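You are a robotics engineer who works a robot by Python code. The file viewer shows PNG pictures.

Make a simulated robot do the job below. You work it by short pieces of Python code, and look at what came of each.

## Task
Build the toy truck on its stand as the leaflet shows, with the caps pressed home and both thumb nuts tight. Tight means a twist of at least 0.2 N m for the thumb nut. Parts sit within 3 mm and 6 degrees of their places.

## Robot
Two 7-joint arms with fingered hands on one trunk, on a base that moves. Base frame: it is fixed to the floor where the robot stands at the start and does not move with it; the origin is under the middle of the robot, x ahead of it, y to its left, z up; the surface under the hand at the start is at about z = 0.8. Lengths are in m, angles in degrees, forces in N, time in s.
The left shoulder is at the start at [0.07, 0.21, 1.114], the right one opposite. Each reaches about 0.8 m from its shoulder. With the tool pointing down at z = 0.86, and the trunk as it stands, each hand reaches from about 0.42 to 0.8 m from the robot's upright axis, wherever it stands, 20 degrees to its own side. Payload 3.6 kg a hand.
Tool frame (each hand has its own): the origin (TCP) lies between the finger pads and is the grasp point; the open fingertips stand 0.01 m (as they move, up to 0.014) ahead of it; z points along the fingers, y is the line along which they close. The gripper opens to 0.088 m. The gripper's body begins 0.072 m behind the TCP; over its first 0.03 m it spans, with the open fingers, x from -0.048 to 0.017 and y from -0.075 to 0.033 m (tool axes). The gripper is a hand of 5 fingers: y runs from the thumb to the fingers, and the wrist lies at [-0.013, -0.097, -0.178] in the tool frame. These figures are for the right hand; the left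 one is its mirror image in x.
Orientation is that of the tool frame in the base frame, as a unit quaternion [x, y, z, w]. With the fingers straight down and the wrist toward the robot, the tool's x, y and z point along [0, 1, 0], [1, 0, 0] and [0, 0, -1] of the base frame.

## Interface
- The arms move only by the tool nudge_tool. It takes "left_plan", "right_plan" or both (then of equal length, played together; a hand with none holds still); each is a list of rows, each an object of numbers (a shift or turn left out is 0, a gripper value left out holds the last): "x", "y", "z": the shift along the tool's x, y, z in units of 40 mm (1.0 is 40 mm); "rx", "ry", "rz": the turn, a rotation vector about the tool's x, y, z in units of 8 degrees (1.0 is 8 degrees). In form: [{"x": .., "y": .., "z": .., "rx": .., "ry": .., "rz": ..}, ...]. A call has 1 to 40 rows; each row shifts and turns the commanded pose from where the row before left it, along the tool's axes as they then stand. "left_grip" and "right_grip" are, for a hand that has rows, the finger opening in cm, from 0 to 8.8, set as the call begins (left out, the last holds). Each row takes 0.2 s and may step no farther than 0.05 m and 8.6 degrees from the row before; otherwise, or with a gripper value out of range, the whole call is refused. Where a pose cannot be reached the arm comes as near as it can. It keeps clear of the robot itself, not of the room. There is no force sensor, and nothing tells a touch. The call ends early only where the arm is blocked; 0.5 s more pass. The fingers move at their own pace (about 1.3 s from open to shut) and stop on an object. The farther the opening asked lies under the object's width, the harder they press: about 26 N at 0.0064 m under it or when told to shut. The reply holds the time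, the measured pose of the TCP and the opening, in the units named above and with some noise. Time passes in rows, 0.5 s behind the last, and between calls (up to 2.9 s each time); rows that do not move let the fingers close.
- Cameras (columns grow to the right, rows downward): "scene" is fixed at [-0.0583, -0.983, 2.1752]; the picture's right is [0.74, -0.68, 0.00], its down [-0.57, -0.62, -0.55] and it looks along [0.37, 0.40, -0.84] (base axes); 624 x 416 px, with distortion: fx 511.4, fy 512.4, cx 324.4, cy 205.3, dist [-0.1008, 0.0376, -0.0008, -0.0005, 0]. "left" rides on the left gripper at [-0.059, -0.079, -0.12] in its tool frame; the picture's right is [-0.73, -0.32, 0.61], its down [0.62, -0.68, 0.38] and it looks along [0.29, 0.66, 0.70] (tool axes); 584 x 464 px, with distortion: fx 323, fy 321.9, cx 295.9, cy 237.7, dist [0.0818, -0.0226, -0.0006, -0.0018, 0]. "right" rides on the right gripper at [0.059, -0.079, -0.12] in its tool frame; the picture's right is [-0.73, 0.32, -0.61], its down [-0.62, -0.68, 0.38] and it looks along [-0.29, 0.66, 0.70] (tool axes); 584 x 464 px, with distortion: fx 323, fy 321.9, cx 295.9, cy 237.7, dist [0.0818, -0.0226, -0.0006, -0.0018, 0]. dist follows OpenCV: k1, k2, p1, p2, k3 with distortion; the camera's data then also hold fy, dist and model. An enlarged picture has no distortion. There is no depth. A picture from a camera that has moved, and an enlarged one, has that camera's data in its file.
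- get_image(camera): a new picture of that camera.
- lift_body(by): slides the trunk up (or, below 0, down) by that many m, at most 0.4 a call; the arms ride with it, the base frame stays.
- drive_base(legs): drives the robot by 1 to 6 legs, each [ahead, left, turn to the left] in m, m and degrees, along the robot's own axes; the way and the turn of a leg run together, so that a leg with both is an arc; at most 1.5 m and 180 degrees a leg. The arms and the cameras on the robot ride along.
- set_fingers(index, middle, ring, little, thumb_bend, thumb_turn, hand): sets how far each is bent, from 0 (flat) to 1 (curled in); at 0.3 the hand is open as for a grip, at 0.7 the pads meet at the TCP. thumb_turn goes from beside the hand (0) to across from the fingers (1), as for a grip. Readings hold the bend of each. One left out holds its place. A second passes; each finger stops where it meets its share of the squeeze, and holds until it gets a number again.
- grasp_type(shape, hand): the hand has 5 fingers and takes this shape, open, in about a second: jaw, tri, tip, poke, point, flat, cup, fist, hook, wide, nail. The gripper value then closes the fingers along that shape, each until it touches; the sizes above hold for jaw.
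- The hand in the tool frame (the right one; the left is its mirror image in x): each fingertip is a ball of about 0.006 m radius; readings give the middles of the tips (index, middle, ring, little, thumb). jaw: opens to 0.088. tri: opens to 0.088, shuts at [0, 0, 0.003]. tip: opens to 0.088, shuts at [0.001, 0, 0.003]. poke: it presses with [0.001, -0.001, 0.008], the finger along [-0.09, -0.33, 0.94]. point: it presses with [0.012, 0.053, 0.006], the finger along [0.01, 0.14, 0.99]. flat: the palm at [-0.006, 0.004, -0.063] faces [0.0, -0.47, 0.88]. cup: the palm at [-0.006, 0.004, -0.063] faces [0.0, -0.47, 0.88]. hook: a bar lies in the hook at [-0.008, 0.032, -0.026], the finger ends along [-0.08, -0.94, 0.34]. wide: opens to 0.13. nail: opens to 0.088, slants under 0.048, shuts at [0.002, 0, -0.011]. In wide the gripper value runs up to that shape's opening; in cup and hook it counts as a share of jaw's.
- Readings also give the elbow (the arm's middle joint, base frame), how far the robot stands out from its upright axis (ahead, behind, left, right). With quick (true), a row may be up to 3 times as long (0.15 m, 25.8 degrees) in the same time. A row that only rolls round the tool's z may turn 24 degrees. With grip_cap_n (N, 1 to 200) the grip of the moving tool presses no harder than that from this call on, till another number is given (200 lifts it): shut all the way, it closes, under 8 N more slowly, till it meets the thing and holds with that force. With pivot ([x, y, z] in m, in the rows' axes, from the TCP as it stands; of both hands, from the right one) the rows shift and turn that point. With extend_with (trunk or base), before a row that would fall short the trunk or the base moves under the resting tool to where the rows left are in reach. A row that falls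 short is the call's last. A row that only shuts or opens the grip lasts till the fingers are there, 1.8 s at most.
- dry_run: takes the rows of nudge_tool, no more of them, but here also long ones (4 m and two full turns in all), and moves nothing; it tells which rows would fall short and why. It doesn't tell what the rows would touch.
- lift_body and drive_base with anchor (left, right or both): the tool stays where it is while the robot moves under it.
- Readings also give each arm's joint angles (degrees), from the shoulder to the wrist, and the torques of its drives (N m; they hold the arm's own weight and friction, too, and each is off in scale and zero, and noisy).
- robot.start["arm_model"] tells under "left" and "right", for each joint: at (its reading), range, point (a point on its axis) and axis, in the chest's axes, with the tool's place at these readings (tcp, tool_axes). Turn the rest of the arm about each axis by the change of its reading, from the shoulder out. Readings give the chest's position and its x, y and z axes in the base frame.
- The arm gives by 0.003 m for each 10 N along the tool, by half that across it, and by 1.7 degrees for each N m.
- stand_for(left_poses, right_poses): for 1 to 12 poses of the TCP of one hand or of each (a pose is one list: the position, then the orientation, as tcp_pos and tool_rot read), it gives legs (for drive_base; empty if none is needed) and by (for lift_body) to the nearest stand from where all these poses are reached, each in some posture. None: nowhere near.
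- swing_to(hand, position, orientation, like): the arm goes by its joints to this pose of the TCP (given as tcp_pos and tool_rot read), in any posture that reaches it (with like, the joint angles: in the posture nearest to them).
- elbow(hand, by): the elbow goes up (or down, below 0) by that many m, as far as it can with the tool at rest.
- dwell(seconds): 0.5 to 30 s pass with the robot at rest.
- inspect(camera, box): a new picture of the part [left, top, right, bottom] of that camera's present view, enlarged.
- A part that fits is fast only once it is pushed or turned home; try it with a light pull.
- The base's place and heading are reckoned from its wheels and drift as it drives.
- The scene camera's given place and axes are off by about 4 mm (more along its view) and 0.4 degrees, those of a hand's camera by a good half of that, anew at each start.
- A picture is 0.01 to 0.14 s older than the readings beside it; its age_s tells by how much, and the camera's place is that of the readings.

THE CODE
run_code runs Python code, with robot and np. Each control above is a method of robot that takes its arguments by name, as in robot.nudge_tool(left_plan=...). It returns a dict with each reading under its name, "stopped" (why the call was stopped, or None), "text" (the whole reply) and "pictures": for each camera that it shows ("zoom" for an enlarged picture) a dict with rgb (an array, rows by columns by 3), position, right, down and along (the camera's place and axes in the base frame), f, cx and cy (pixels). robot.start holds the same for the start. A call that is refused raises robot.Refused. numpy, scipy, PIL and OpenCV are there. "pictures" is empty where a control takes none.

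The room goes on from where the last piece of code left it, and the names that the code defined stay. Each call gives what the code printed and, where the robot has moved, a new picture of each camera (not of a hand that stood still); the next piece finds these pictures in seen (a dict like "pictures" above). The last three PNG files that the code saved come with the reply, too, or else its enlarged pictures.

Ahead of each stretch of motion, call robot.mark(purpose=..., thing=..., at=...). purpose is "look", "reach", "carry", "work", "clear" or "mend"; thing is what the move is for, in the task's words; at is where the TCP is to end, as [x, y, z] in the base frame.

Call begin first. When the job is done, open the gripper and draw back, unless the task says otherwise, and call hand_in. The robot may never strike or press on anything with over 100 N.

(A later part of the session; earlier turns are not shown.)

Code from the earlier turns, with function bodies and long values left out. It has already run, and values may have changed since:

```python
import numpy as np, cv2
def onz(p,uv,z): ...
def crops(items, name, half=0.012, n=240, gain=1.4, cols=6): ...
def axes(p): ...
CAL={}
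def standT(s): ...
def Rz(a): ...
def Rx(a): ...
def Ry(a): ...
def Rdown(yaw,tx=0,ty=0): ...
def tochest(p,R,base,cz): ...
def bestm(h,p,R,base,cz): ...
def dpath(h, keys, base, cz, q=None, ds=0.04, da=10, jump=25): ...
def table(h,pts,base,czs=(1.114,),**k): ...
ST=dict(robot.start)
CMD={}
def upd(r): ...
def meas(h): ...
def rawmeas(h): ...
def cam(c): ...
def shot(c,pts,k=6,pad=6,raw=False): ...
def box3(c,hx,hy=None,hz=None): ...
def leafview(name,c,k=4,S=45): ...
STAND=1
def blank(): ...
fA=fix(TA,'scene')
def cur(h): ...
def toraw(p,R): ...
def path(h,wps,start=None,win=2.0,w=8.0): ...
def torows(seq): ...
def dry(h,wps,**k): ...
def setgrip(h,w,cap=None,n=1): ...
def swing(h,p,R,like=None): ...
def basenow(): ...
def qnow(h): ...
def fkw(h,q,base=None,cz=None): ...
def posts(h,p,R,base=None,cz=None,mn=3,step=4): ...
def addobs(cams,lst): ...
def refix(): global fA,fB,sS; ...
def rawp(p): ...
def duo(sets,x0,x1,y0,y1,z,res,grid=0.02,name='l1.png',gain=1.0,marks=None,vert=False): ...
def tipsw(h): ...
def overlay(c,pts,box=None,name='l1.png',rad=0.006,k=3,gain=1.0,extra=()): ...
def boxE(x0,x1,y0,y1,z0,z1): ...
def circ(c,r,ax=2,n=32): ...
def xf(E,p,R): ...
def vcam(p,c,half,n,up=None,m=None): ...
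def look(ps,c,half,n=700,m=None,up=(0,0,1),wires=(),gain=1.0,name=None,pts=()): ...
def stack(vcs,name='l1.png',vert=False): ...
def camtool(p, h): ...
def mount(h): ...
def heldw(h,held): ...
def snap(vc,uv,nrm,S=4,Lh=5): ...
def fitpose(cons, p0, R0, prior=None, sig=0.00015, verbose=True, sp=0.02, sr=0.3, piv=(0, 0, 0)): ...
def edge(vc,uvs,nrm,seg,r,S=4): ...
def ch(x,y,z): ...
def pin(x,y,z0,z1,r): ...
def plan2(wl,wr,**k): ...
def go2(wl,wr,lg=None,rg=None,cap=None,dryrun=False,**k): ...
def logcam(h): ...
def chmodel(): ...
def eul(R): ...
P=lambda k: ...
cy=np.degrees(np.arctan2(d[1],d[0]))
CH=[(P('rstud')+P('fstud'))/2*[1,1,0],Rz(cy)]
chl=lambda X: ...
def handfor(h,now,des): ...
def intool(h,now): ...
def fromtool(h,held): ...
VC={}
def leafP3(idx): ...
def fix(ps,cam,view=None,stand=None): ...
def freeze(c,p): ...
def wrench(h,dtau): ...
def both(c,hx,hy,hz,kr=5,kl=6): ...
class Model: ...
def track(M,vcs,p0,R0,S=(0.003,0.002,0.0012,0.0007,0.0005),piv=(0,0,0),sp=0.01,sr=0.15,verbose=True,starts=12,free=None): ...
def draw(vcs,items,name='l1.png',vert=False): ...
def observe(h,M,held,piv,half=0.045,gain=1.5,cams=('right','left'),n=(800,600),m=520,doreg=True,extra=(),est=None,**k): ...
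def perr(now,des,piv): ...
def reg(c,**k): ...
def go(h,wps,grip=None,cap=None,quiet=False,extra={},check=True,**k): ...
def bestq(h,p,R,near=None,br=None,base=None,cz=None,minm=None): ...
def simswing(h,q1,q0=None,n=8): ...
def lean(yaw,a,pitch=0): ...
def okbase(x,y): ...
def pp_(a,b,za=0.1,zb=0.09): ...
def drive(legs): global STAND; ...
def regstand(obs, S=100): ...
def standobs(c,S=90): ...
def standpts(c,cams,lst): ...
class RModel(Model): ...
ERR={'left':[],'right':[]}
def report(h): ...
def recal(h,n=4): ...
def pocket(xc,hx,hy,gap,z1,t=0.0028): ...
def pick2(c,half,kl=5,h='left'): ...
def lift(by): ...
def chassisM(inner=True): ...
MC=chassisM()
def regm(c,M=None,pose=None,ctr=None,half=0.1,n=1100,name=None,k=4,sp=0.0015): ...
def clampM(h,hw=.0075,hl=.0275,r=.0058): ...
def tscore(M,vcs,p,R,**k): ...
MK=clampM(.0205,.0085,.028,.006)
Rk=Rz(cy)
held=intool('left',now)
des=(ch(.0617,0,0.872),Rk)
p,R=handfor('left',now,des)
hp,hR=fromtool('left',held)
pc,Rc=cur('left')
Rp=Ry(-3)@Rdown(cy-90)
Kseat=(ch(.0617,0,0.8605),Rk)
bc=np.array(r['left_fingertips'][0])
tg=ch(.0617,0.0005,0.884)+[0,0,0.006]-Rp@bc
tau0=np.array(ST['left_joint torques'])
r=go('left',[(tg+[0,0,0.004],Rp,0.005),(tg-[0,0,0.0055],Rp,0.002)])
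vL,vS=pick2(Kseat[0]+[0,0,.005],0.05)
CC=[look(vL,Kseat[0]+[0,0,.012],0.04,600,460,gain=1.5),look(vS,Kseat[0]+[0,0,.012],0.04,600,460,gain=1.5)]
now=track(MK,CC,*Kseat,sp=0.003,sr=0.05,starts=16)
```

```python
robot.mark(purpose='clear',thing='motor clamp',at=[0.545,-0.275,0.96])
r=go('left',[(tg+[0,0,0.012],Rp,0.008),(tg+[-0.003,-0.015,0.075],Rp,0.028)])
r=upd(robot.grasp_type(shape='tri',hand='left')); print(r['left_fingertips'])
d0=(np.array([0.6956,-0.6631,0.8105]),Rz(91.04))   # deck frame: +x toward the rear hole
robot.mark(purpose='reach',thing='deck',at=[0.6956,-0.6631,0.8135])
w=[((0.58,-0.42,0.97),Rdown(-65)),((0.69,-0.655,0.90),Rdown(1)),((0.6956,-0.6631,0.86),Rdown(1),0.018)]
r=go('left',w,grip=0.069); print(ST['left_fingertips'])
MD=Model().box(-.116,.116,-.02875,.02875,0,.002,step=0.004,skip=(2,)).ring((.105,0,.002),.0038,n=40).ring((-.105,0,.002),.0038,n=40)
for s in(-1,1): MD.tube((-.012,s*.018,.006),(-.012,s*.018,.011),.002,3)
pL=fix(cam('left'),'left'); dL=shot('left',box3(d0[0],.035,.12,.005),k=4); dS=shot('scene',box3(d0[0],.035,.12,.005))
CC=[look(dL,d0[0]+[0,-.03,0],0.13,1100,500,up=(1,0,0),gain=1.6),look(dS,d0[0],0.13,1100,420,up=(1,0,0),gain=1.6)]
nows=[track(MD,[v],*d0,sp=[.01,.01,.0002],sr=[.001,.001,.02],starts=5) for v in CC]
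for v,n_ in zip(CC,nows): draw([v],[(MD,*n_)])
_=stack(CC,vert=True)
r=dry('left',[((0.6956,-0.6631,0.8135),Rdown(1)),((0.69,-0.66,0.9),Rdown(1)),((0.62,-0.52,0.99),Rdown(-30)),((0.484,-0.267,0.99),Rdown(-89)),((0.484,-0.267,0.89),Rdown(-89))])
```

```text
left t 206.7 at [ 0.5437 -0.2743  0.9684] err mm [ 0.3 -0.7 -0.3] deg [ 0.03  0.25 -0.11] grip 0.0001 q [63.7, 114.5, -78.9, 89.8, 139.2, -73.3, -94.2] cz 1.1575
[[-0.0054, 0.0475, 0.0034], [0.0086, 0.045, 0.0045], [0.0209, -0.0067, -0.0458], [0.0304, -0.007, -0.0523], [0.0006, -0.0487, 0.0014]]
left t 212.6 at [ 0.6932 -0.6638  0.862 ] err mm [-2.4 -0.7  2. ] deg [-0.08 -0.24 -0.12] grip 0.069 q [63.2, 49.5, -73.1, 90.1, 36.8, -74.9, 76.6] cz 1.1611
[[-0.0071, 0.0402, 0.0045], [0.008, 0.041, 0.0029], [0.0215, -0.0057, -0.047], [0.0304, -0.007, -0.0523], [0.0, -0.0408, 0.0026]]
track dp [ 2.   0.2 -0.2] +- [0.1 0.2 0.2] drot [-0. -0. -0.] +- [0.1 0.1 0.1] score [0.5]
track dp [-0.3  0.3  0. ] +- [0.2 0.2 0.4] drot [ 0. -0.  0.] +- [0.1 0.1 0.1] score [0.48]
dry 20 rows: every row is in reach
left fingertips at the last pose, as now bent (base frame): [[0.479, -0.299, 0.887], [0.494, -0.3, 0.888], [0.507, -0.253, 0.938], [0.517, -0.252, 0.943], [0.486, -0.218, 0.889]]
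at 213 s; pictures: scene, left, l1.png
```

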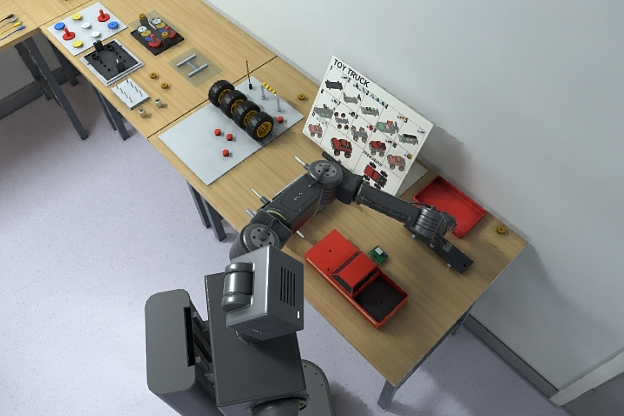

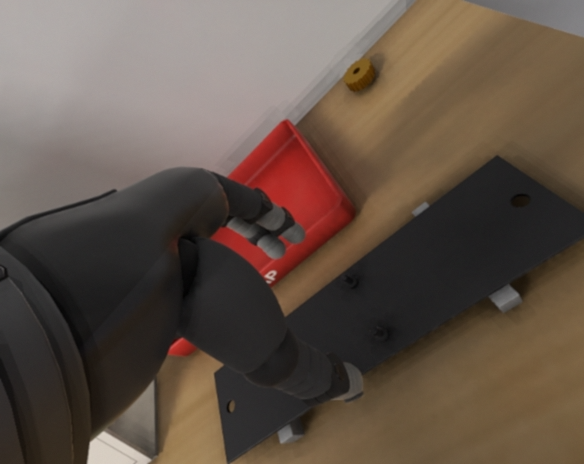

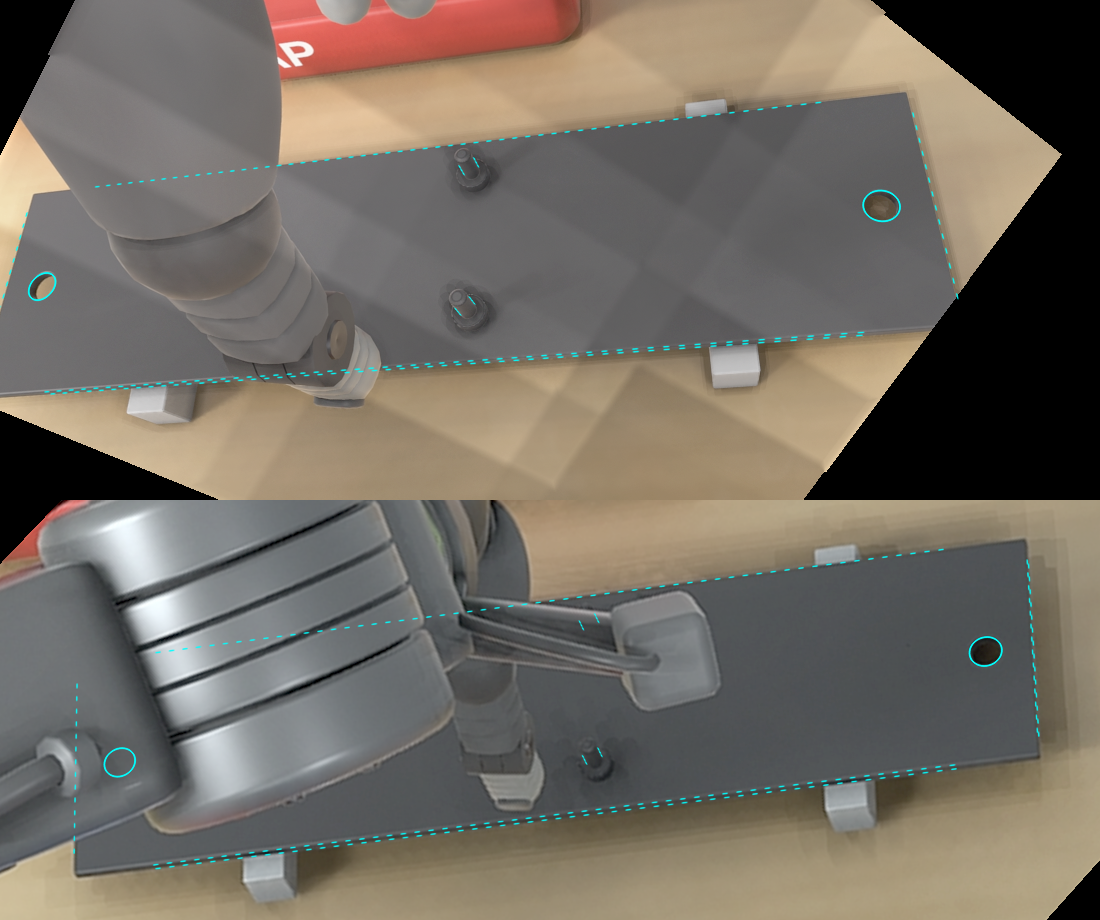

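```python
NOM={'left':np.array([-0.059,-0.079,-0.12]),'right':np.array([0.059,-0.079,-0.12])}
def viewtool(h):
    # tool position in the frame of the hand's own (corrected) view
    p=cam(h); q=fix(p,h); Rc=axes(q); R=cur(h)[1]
    return q['position']-Rc@CAL['m',h][:3]-R@NOM[h]
def sync(h):
    d=viewtool(h)-cur(h)[0]; CMD[h]=(CMD[h][0]+standT(STAND)[0].T@d,CMD[h][1]); ERR[h]=[]; print('sync',h,np.round(d*1e3,1))
key=('left',tuple(cam('left')['position'])); VC[key]=VC.get(key,0)+np.r_[axes(pL).T@(d0[0]-nows[0][0]),0,0,0]
sync('left')
Rg=Rdown(1.04); g=np.array([0.6956,-0.6631,0.8138])
r=go('left',[(g+[0,0,0.015],Rg,0.015),(g,Rg,0.006)])
r=setgrip('left',0.0515); held=intool('left',d0)
robot.mark(purpose='carry',thing='deck',at=[0.4836,-0.2666,0.889])
r=go('left',[(g+[0,0,0.012],Rg,0.006),(g+[-0.005,0,0.06],Rg,0.02)])
print(ST['left_fingertips'])
def deckviews(hp,dz=0):
    dL=shot('left',box3(hp,.12,.12,.005),k=4); dS=shot('scene',box3(hp,.12,.12,.02)); return dL,dS
hp,hR=fromtool('left',held); dL,dS=deckviews(hp)
CC=[look(dL,hp+hR@[-.03,0,0],0.13,1100,500,up=hR[:,1]*-1,gain=1.6),look(dS,hp,0.13,1100,420,up=hR[:,1]*-1,gain=1.6)]
now=track(MD,CC,hp,hR,sp=0.004,sr=0.05,starts=30,S=(0.005,0.003,0.002,0.001,0.0006)); _=draw(CC,[(MD,*now)],vert=True)
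```

```text
sync left [-3.3 -1.1  2.4]
left t 214.3 at [ 0.6978 -0.664   0.8134] err mm [ 2.2 -0.9 -0.4] deg [-0.08 -0.24 -0.16] grip 0.069 q [60.0, 47.0, -76.0, 84.0, 33.7, -68.4, 78.7] cz 1.1612
left t 215.9 at [ 0.6979 -0.6641  0.8132] err mm [ 2.3 -1.  -0.6] deg [-0.08 -0.24 -0.16] grip 0.0448 q [60.0, 47.0, -76.0, 84.0, 33.6, -68.4, 78.7] cz 1.1612
  tips [[-0.008, 0.0318, 0.0033], [0.0067, 0.0268, 0.0028], [0.0207, -0.0057, -0.0508], [0.0302, -0.0068, -0.0562], [0.0002, -0.0282, 0.0025]] bend [0.46, 0.51, 0.99, 1.0, 0.5, 1.0]
left t 217.8 at [ 0.6941 -0.6636  0.8727] err mm [ 3.5 -0.6 -1.1] deg [-0.08 -0.24 -0.16] grip 0.0481 q [64.0, 49.9, -72.8, 90.9, 37.5, -75.9, 76.2] cz 1.1612
[[-0.0069, 0.0338, 0.0029], [0.0069, 0.0294, 0.0028], [0.0206, -0.0054, -0.048], [0.0305, -0.0062, -0.053], [-0.0003, -0.0299, 0.0034]]
track dp [-6.1 -2.7 12.9] +- [0.5 0.3 0.9] drot [-4.5 -4.4  1.5] +- [0.3 0.7 0.2] score [0.08 0.29]
at 218 s; pictures: scene, left, l1.png
```

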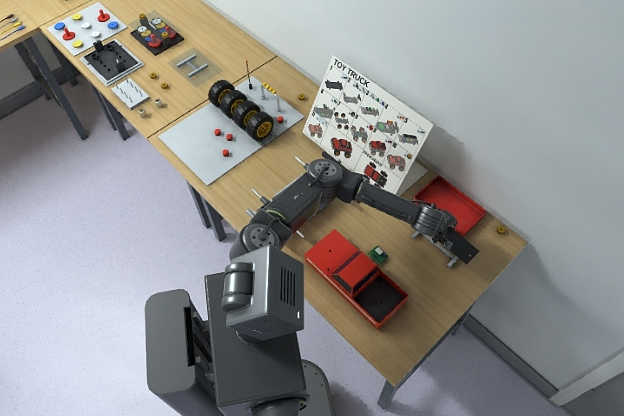

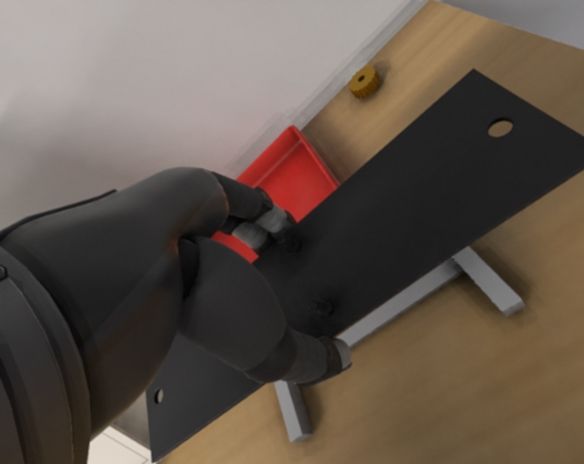

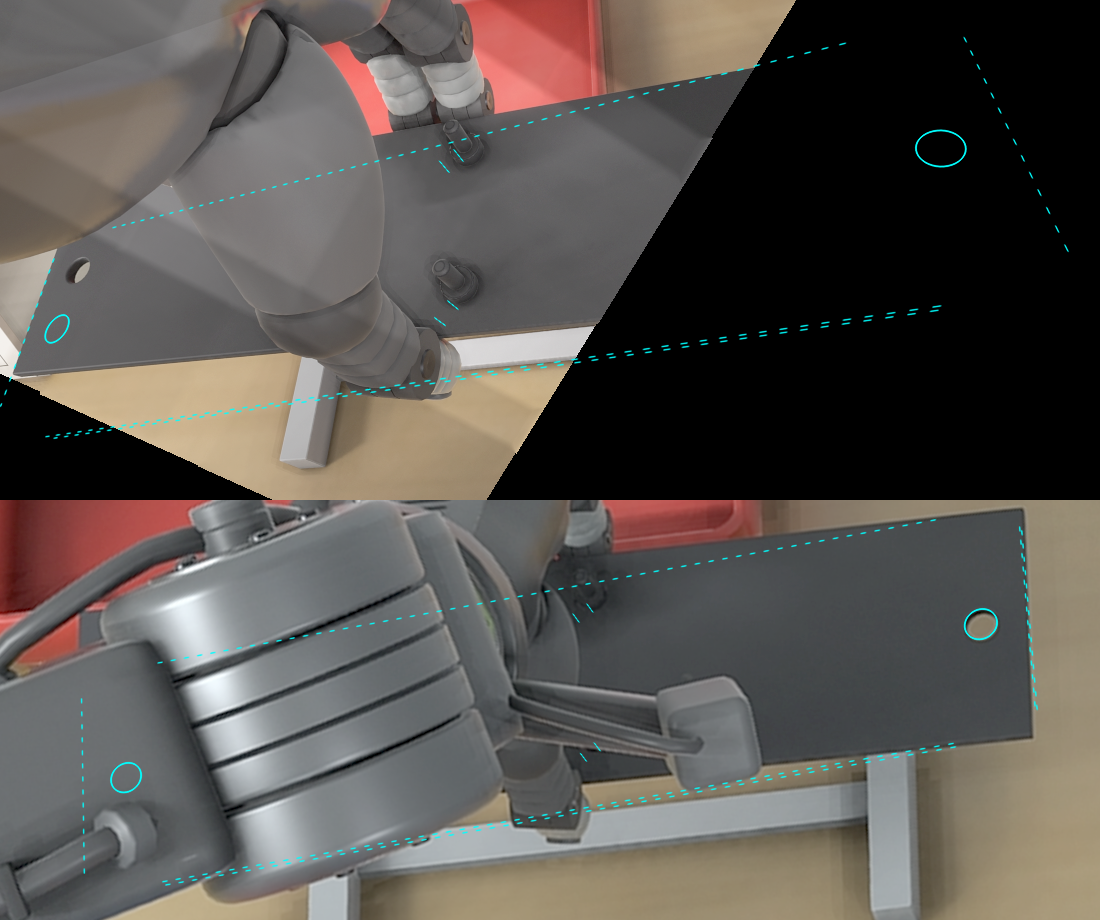

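```python
pf=fix(cam('left'),'left')
G={'fh':(500,127),'fc1':(474,70),'rh':(159,396),'rc':(152,462)}
items=[]
for k,uv in G.items():
    X=onz(pf,uv,hp[2]); items.append((k,shot('left',box3(X,0.012),6),X))
for k,uv in {'fh S':(981,624),'fc1 S':(1024,509),'fc2 S':(1033,738)}.items():
    X=onz(CC[1],np.array(uv)-CC[1]['off'],hp[2]); items.append((k,dS,X))
C2=crops(items,'l1.png',0.01,200,gain=1.5,cols=7)
_=look(shot('left',box3(cur('left')[0],.05,.05,.02),k=5),cur('left')[0],0.055,800,600,gain=1.7,name='l2.png')
```

```text
at 218 s; pictures: l1.png, l2.png
```

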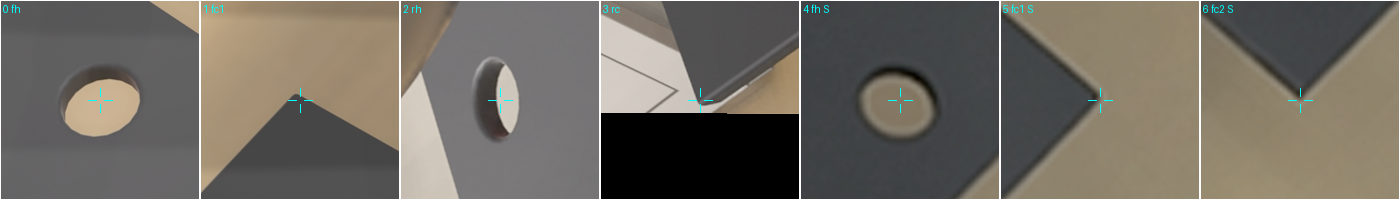

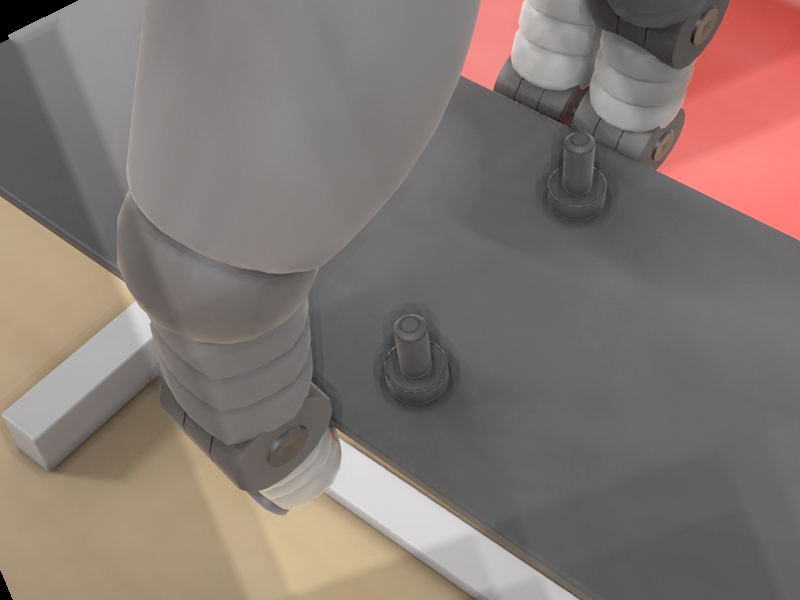

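```python
cons=[(C2[0],(100,93),(-.105,0,.002)),(C2[1],(295,91),(-.116,-.02875,.002)),(C2[2],(495,100),(.105,0,.002)),(C2[3],(699,101),(.116,.02875,.002)),(C2[4],(897,101),(-.105,0,.002)),(C2[5],(1101,97),(-.116,-.02875,.002)),(C2[6],(1300,92),(-.116,.02875,.002))]
now=fitpose(cons,hp,hR,sig=0.0003)
def deckobs(est,c=None,first=False):
    hp,hR=est; pts=np.array([hp+hR@[x,y,0] for x in np.linspace(-.125,.125,6) for y in(-.04,.04)])
    dL=shot('left',pts,k=4); dS=shot('scene',np.vstack([pts,pts-[0,0,.03]]))
    CC=[look(dL,hp+hR@[-.03,0,0],0.15,1300,480,up=hR[:,1]*-1,gain=1.6),look(dS,hp,0.135,1300,440,up=hR[:,1]*-1,gain=1.6)]
    now=track(MD,CC,hp,hR,sp=0.003,sr=0.03,starts=16); return now,CC
now,CC=deckobs(now); _=draw(CC,[(MD,*now)],vert=True); held=intool('left',now); print(held[0],eul(now[1]))
```

```text
fit dp [7.56 0.43 5.48] +- [0.25 0.16 0.32] drot [-0.91 -7.73 -1.41] +- [0.2  0.81 0.11] res [1.53, 1.18, 0.29, 0.29, 0.51, 0.81, 0.39]
track dp [ 0.1 -0.  -0.5] +- [0.1 0.1 0.2] drot [ 0.2 -1.2  0.2] +- [0.1 0.4 0.1] score [0.49 0.32]
[ 0.0002  0.0077 -0.0017] [-8.9   0.73 89.77]
at 218 s; pictures: l1.png
```

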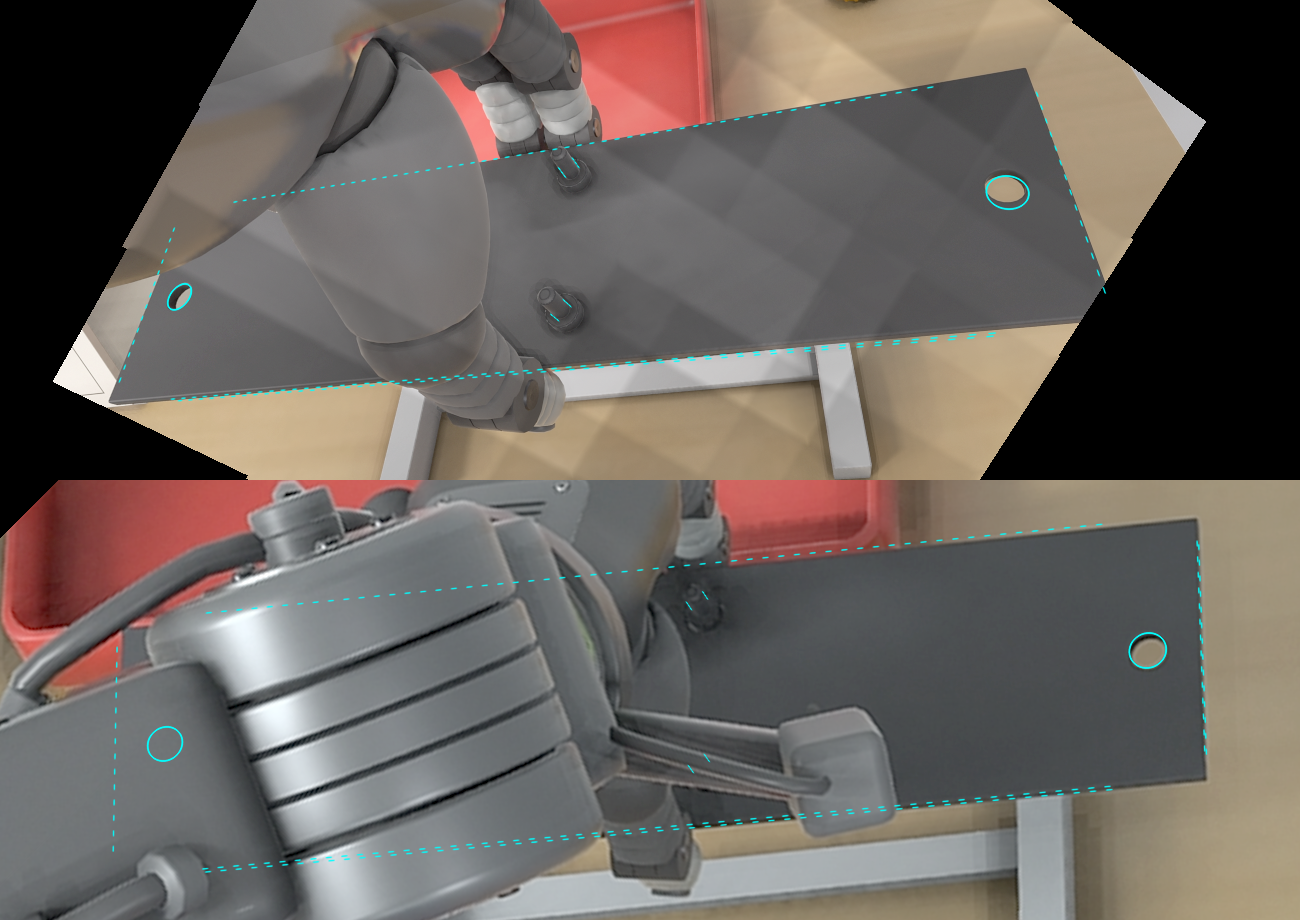

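```python
Rd=Rz(cy); des=(ch(0,0,0.958),Rd); p,R=handfor('left',now,des); pc,Rc=cur('left')
Rmid=Rz(55)@R
r=go('left',[((0.665,-0.62,0.95),Rz(80)@R,0.03),((0.57,-0.44,0.99),Rz(40)@R,0.035,6),(p+[0,0,0.025],R,0.03,6),(p,R,0.01)])
print(ST['left_fingertips'])
MC2=chassisM(False)
regm('left',M=MC,ctr=ch(-.06,0,.865),half=0.14,n=1100,name='l2.png')
now,CC=deckobs(fromtool('left',held)); ST_=xf(pin(.105,0,.915,.922,.003)+pin(-.105,0,.94,.947,.003),*CH); _=draw(CC,[(MD,*now),ST_],vert=True)
e,a=perr(now,des,(-.105,0,0)); e,a=perr(now,des,(.105,0,0))
```

```text
left t 222.7 at [ 0.4861 -0.2571  0.9539] err mm [ 3.1  1.7 -3.6] deg [0.16 0.07 0.06] grip 0.0481 q [67.4, 123.6, -84.0, 103.1, 128.3, -70.1, -87.2] cz 1.1587
[[-0.0069, 0.0338, 0.0029], [0.0069, 0.0294, 0.0028], [0.0206, -0.0054, -0.048], [0.0305, -0.0062, -0.053], [-0.0003, -0.0299, 0.0034]]
regm left moved [ 1.9   0.24 -2.23] [-0.01  0.02  0.01]
track dp [-0.2  2.7  2.1] +- [0.2 0.1 0.2] drot [ 2.3  2.2 -1.4] +- [0.3 0.1 0.1] score [0.17 0.32]
off target mm [-0.1  5.3  6.1] deg [ 2.3  2.2 -1.4]
off target mm [-0.2  0.1 -1.8] deg [ 2.3  2.2 -1.4]
at 223 s; pictures: scene, left, l2.png, l1.png
```

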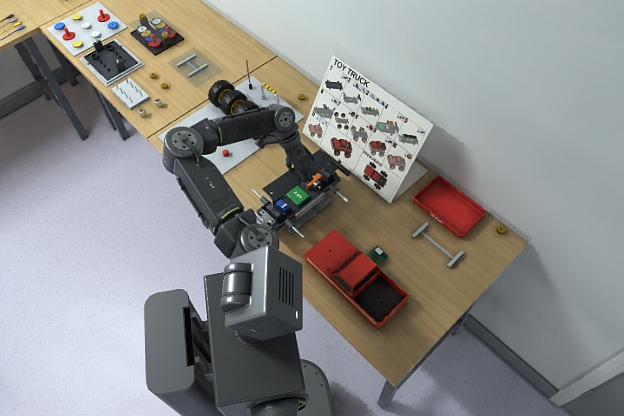

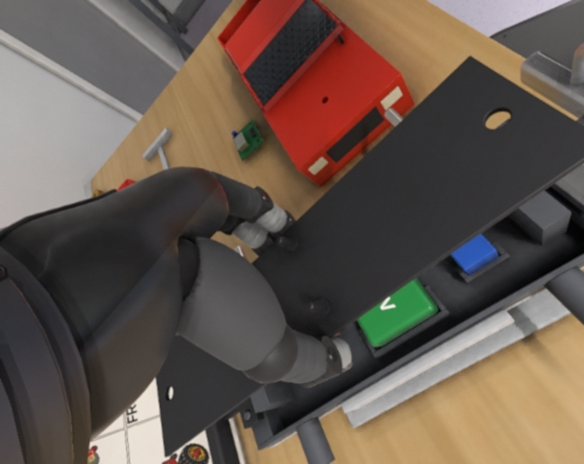

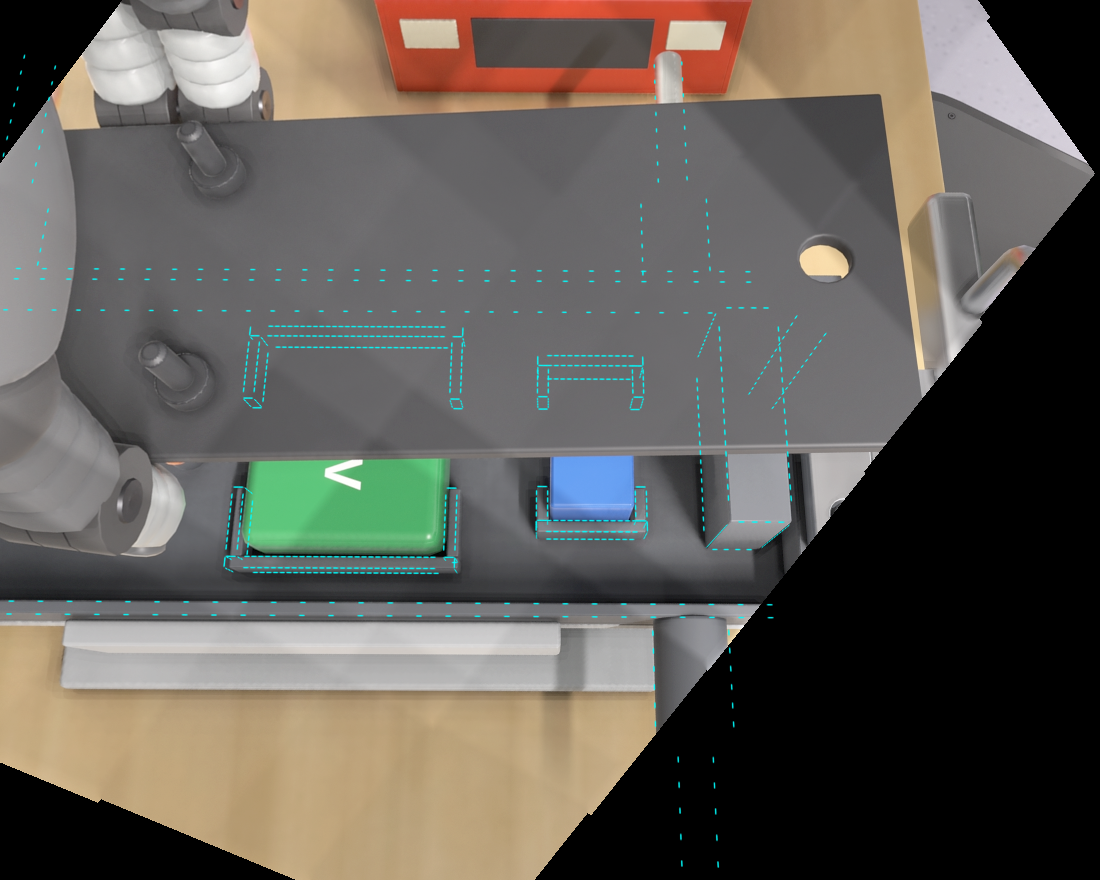

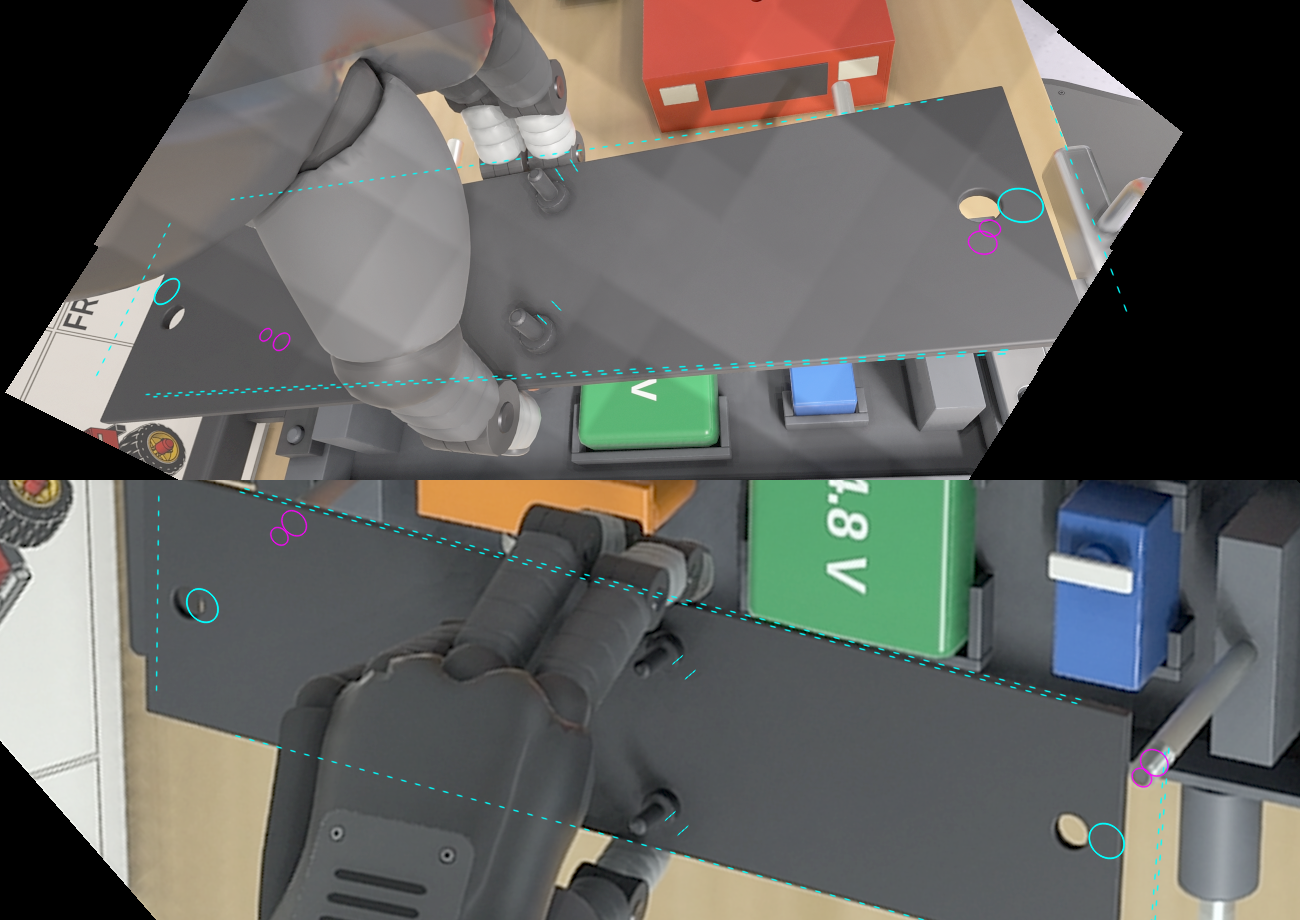

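```python
a,b=CC
cons=[(a,(980,205),(-.105,0,.002)),(a,(173,318),(.105,0,.002)),(a,(1002,86),(-.116,-.02875,.002)),(a,(100,420),(.116,.02875,.002)),(b,(1072,831),(-.105,0,.002)),(b,(187,601),(.105,0,.002)),(b,(1132,712),(-.116,-.02875,.002)),(b,(147,710),(.116,.02875,.002))]
now=fitpose(cons,*fromtool('left',held),sig=0.0003)
for v in CC: v['off']=np.zeros(2)
now=track(MD,CC,*now,sp=0.002,sr=0.02,starts=6,S=(0.0015,0.001,0.0007,0.0005)); _=draw(CC,[(MD,*now),ST_],vert=True)
e,a=perr(now,des,(-.105,0,0)); e,a=perr(now,des,(.105,0,0))
```

```text
fit dp [ 6.62  4.37 -2.15] +- [0.15 0.14 0.25] drot [ 4.    4.7  -0.29] +- [0.93 0.19 0.08] res [0.18, 0.77, 0.14, 1.55, 0.23, 1.63, 0.33, 0.68]
track dp [ 0.2  0.3 -0.1] +- [0.1 0.1 0.1] drot [-1.6  0.3  0. ] +- [0.3 0.1 0.1] score [0.49 0.46]
off target mm [7.2 5.  6.8] deg [ 2.4  5.  -0.3]
off target mm [  6.5   4.3 -11.2] deg [ 2.4  5.  -0.3]
at 223 s; pictures: l1.png
```

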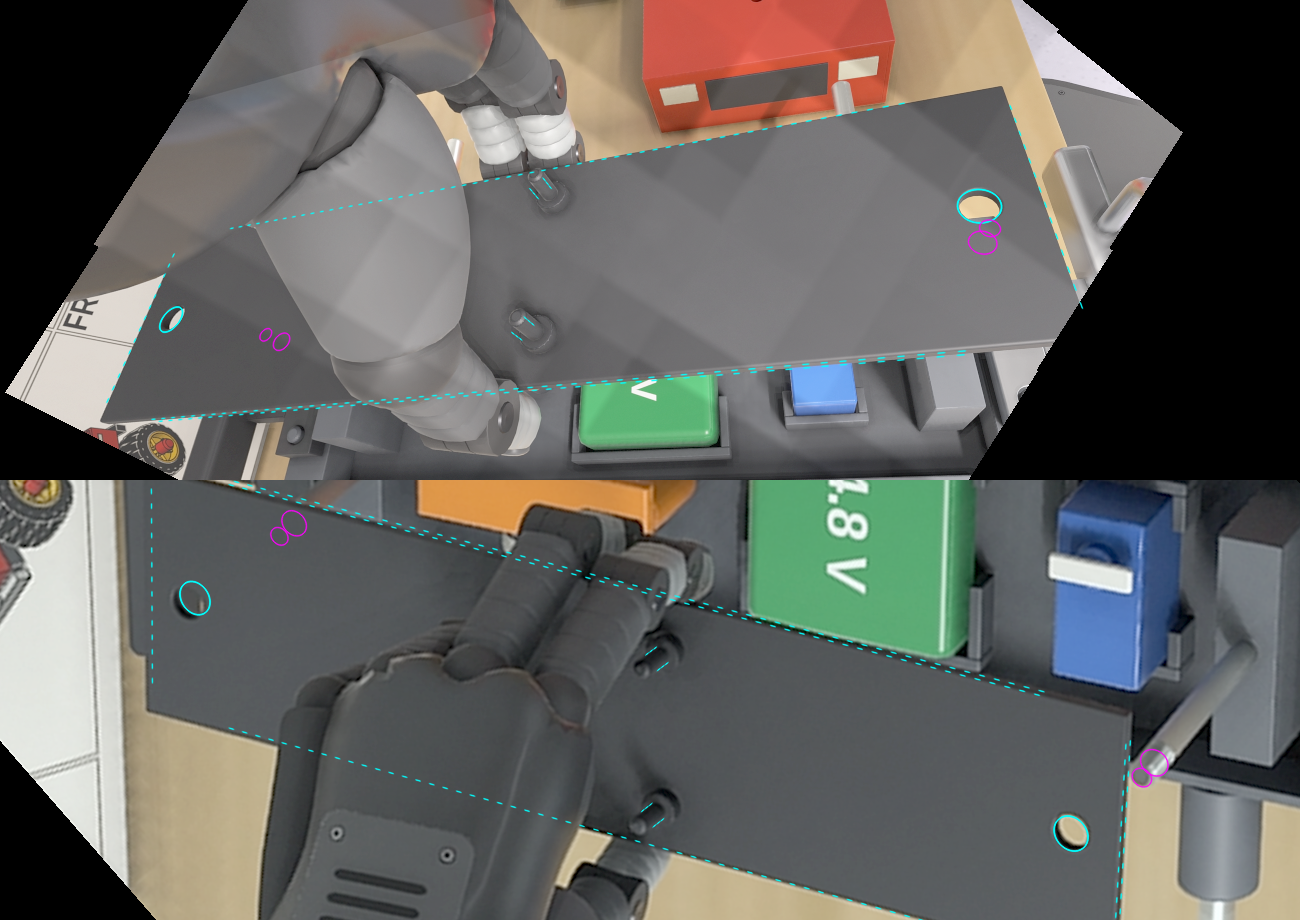

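```python
held=intool('left',now); des=(ch(0,0,0.951),Rd); p,R=handfor('left',now,des)
r=go('left',[(p+[0,0,0.003],R,0.003,1.2),(p,R,0.002)])
regm('left',M=MC,ctr=ch(-.06,0,.865),half=0.14,n=1100)
def deckobs2(est):
    hp,hR=est; out=[]
    for cm in('left','scene'):
        for x in(-.1,.1):
            c=hp+hR@[x,0,0]; T=shot(cm,box3(c,.03,.035,.012),k=6); out.append(look(T,c,0.034,380,380,gain=1.6))
    mid=look(shot('left',box3(hp+hR@[-.03,0,0],.04,.035,.005),k=4),hp+hR@[-.03,0,0],0.05,500,500,gain=1.6)
    now=track(MD,out+[mid],hp,hR,sp=0.003,sr=0.02,starts=24); return now,out
now,CC=deckobs2(fromtool('left',held)); _=draw(CC,[(MD,*now),ST_])
e,a=perr(now,des,(-.105,0,0)); e,a=perr(now,des,(.105,0,0))
```

```text
left t 224.8 at [ 0.4799 -0.2634  0.951 ] err mm [ 3.9  0.  -1. ] deg [-0.15  0.03 -0.32] grip 0.0481 q [71.0, 127.3, -87.9, 106.6, 129.7, -65.5, -91.2] cz 1.1587
regm left moved [ 1.27  0.81 -0.54] [0.01 0.03 0.07]
track dp [-0.2 -0.2  1.9] +- [0.1 0.1 0.1] drot [-0.7 -0.2 -0.2] +- [0.3 0.1 0.1] score [0.18 0.21 0.19 0.12 0.14]
off target mm [-0.2  0.1  1.5] deg [-0.7 -0.2 -0.2]
off target mm [-0.2 -0.5  2.3] deg [-0.7 -0.2 -0.2]
at 225 s; pictures: scene, left, l1.png
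```

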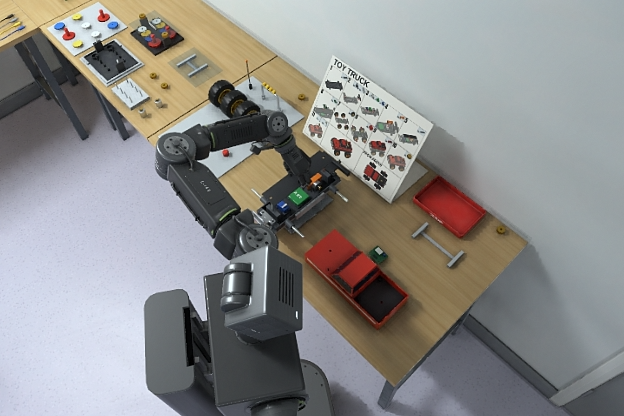

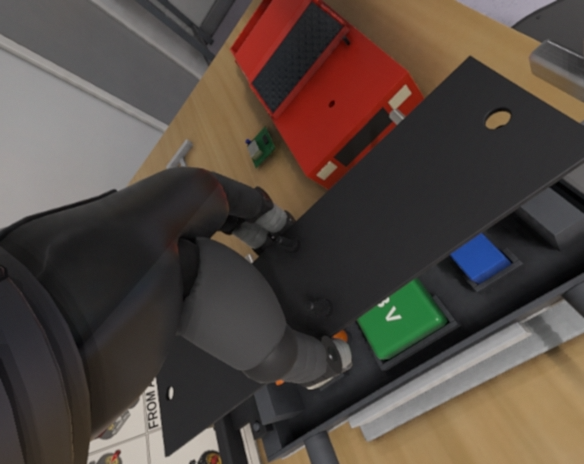

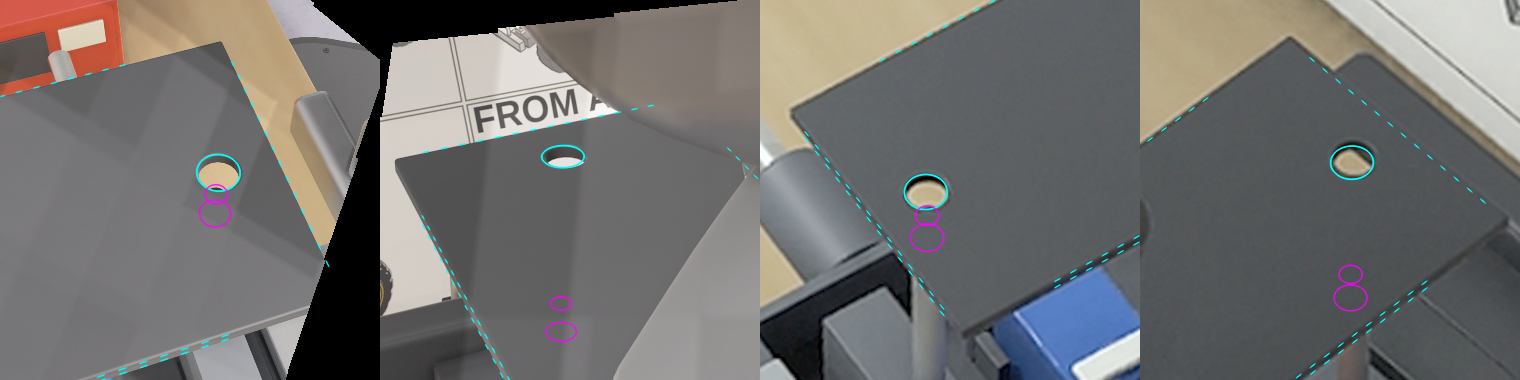

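```python
held=intool('left',now); des=(ch(0,0,0.9255),Rd); p,R=handfor('left',now,des); pc,Rc=cur('left')
r=go('left',[((p[0],p[1],pc[2]-0.003),R,0.002),(p,R,0.004)])
regm('left',M=MC,ctr=ch(-.06,0,.865),half=0.14,n=1100)
now,CC=deckobs2(fromtool('left',held)); _=draw(CC,[(MD,*now),ST_])
e,a=perr(now,des,(-.105,0,0)); e,a=perr(now,des,(.105,0,0))
```

```text
left t 227.1 at [ 0.4792 -0.2625  0.9223] err mm [ 3.   0.7 -2.3] deg [-0.05 -0.07 -0.43] grip 0.0481 q [71.3, 125.6, -92.5, 106.2, 128.3, -61.6, -92.6] cz 1.1587
regm left moved [ 1.34  1.66 -1.75] [0.01 0.05 0.06]
track dp [ 0.  -0.1 -1.2] +- [0.1 0.1 0.1] drot [ 0.1  0.3 -0.4] +- [0.3 0.1 0.1] score [0.13 0.2  0.18 0.06 0.13]
off target mm [ 0.   0.7 -0.6] deg [ 0.1  0.3 -0.4]
off target mm [ 0.1 -0.8 -1.9] deg [ 0.1  0.3 -0.4]
at 227 s; pictures: scene, left, l1.png
```

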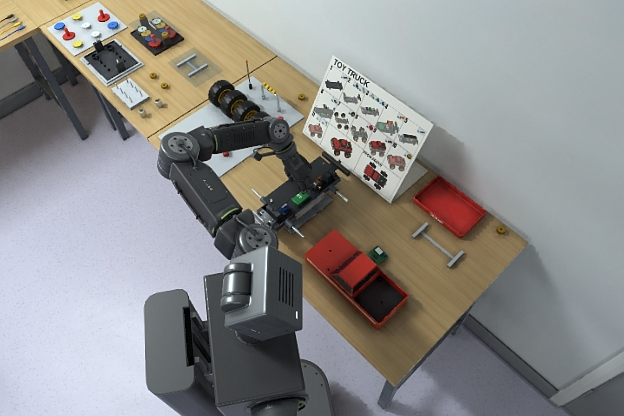

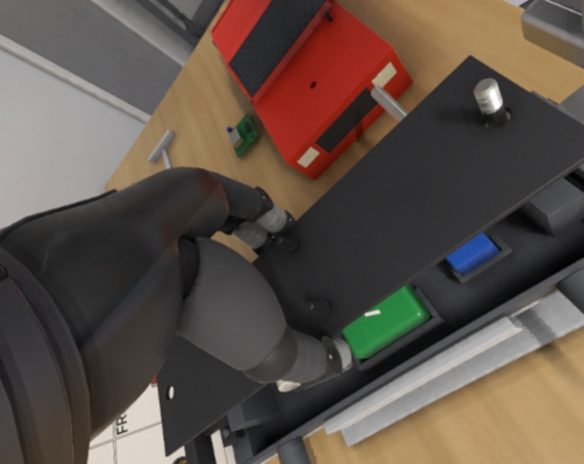

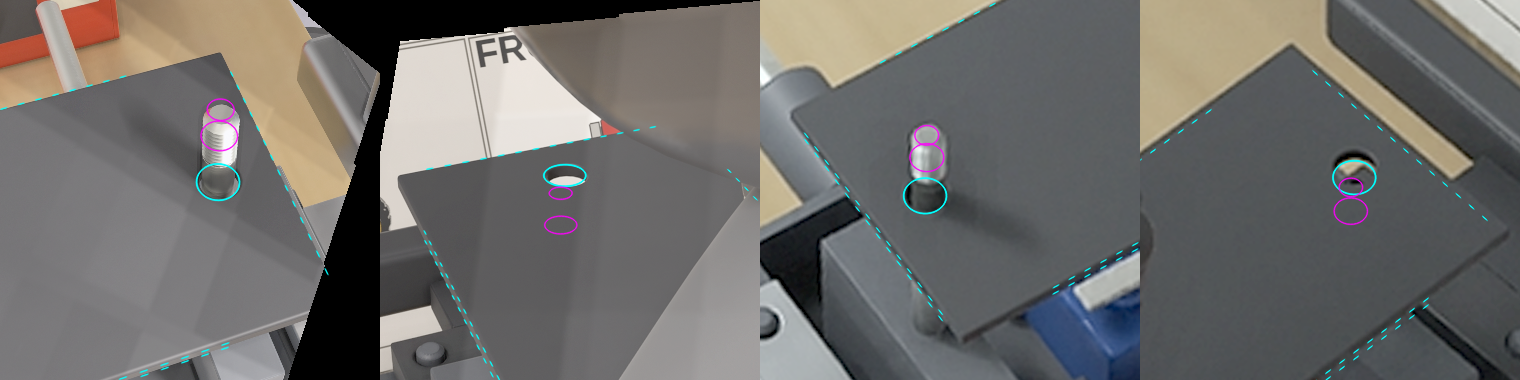

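```python
pc,Rc=cur('left'); R=Rz(0.4)@Rc; tau0=np.array(ST['left_joint torques'])
r=go('left',[(pc+[0,0.0001,0],R,0.001,0.3),(pc+[0,0.0001,-0.012],R,0.003),(pc+[0,0.0001,-0.0385],R,0.005)])
print(wrench('left',np.array(ST['left_joint torques'])-tau0))
regm('left',M=MC,ctr=ch(-.06,0,.865),half=0.14,n=1100)
Dseat=(ch(0,0,0.886),Rd); now,CC=deckobs2(Dseat); _=draw(CC,[(MD,*now),ST_])
e,a=perr(now,Dseat,(-.105,0,0)); e,a=perr(now,Dseat,(.105,0,0))
```

```text
left t 230.1 at [ 0.4791 -0.262   0.8843] err mm [ 2.9  1.1 -1.8] deg [-0.19 -0.1  -0.38] grip 0.0475 q [72.4, 123.1, -99.6, 104.7, 127.9, -56.1, -95.3] cz 1.1587
[ 0.1 -1.  -0.5]
regm left moved [ 1.06  1.14 -0.84] [ 0.01 -0.04 -0.04]
track dp [0.4 0.1 1.7] +- [0.1 0.1 0.2] drot [ 2.2 -0.1 -0.3] +- [0.4 0.1 0.1] score [0.12 0.1  0.15 0.12 0.14]
off target mm [0.4 0.6 1.4] deg [ 2.2 -0.1 -0.3]
off target mm [ 0.4 -0.4  2. ] deg [ 2.2 -0.1 -0.3]
at 230 s; pictures: scene, left, l1.png
```

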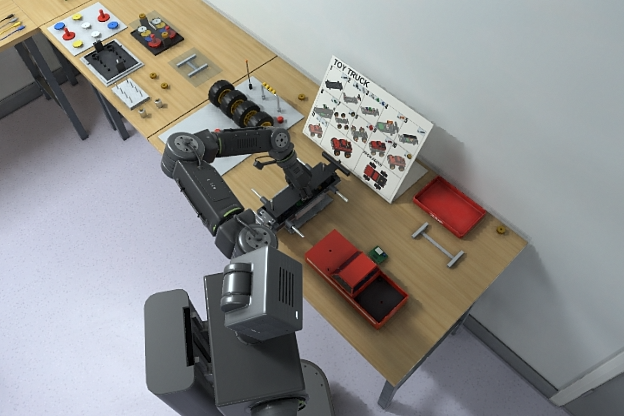

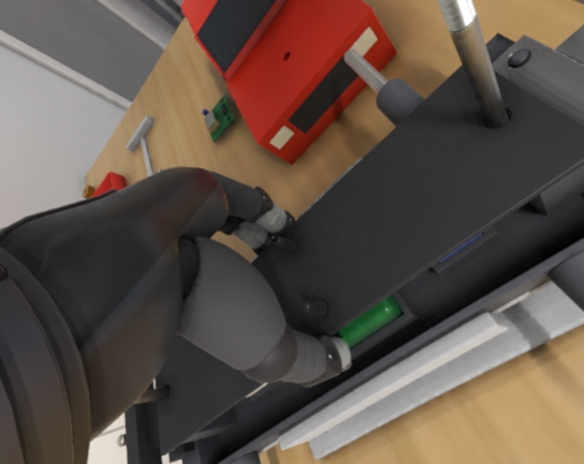

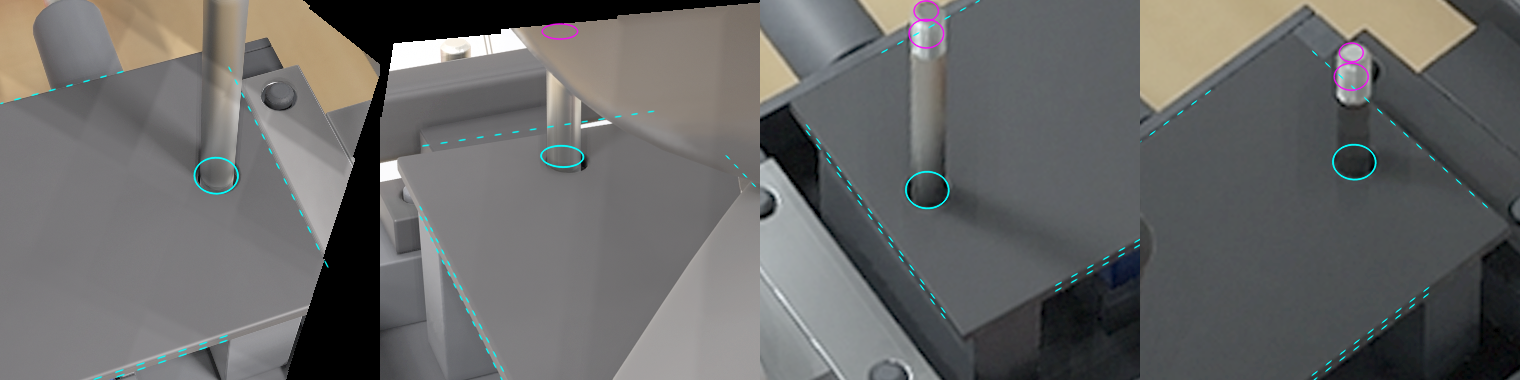

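```python
pc,Rc=cur('left')
r=go('left',[(pc+[0,0,-0.0012],Rc,0.001)])
robot.mark(purpose='clear',thing='deck',at=[float(pc[0]),float(pc[1]),0.96])
r=setgrip('left',0.074)
r=go('left',[(pc+[0,0,0.02],Rc,0.01),(pc+[0.005,-0.01,0.075],Rdown(-89),0.028)])
robot.mark(purpose='reach',thing='board',at=[0.546,-0.557,0.815])
r=upd(robot.grasp_type(shape='tip',hand='left'))
r=go('left',[((0.52,-0.42,0.965),Rdown(-90)),((0.548,-0.555,0.92),Rdown(-91),0.035),((0.548,-0.557,0.885),Rdown(-91),0.018)],grip=0.04)
pbd=np.array([0.538,-0.562,0.807]); vL,vS=pick2(pbd,0.045,6)
CC=stack([look(vL,pbd,0.04,760,640,gain=1.4),look(fA,pbd,0.04,700,640,gain=1.4)])
```

```text
left t 231.0 at [ 0.4807 -0.2622  0.8834] err mm [ 4.5  0.9 -1.5] deg [-0.19 -0.1  -0.38] grip 0.0474 q [72.5, 122.8, -99.8, 104.5, 127.9, -56.0, -95.4] cz 1.1587
left t 232.6 at [ 0.4805 -0.2617  0.8834] err mm [ 4.3  1.4 -1.5] deg [-0.19 -0.1  -0.38] grip 0.0732 q [72.5, 122.9, -99.8, 104.5, 127.9, -56.0, -95.5] cz 1.1587
  tips [[-0.0066, 0.0419, 0.0037], [0.007, 0.0426, 0.0026], [0.0211, -0.0062, -0.0473], [0.0301, -0.0074, -0.0525], [-0.0001, -0.0437, 0.0023]] bend [0.37, 0.36, 0.95, 0.97, 0.37, 0.98]
left t 234.5 at [ 0.4843 -0.2708  0.96  ] err mm [ 3.2  2.3 -1.1] deg [-0.12  0.11 -0.28] grip 0.0736 q [72.4, 122.6, -87.6, 99.4, 135.8, -74.4, -92.4] cz 1.1587
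left t 238.3 at [ 0.55   -0.5575  0.884 ] err mm [ 2.  -0.5 -1. ] deg [-0.11  0.12 -0.23] grip 0.0405 q [61.3, 84.5, -77.5, 109.9, 109.4, -47.2, -47.9] cz 1.1603
at 238 s; pictures: scene, left, l1.png
```

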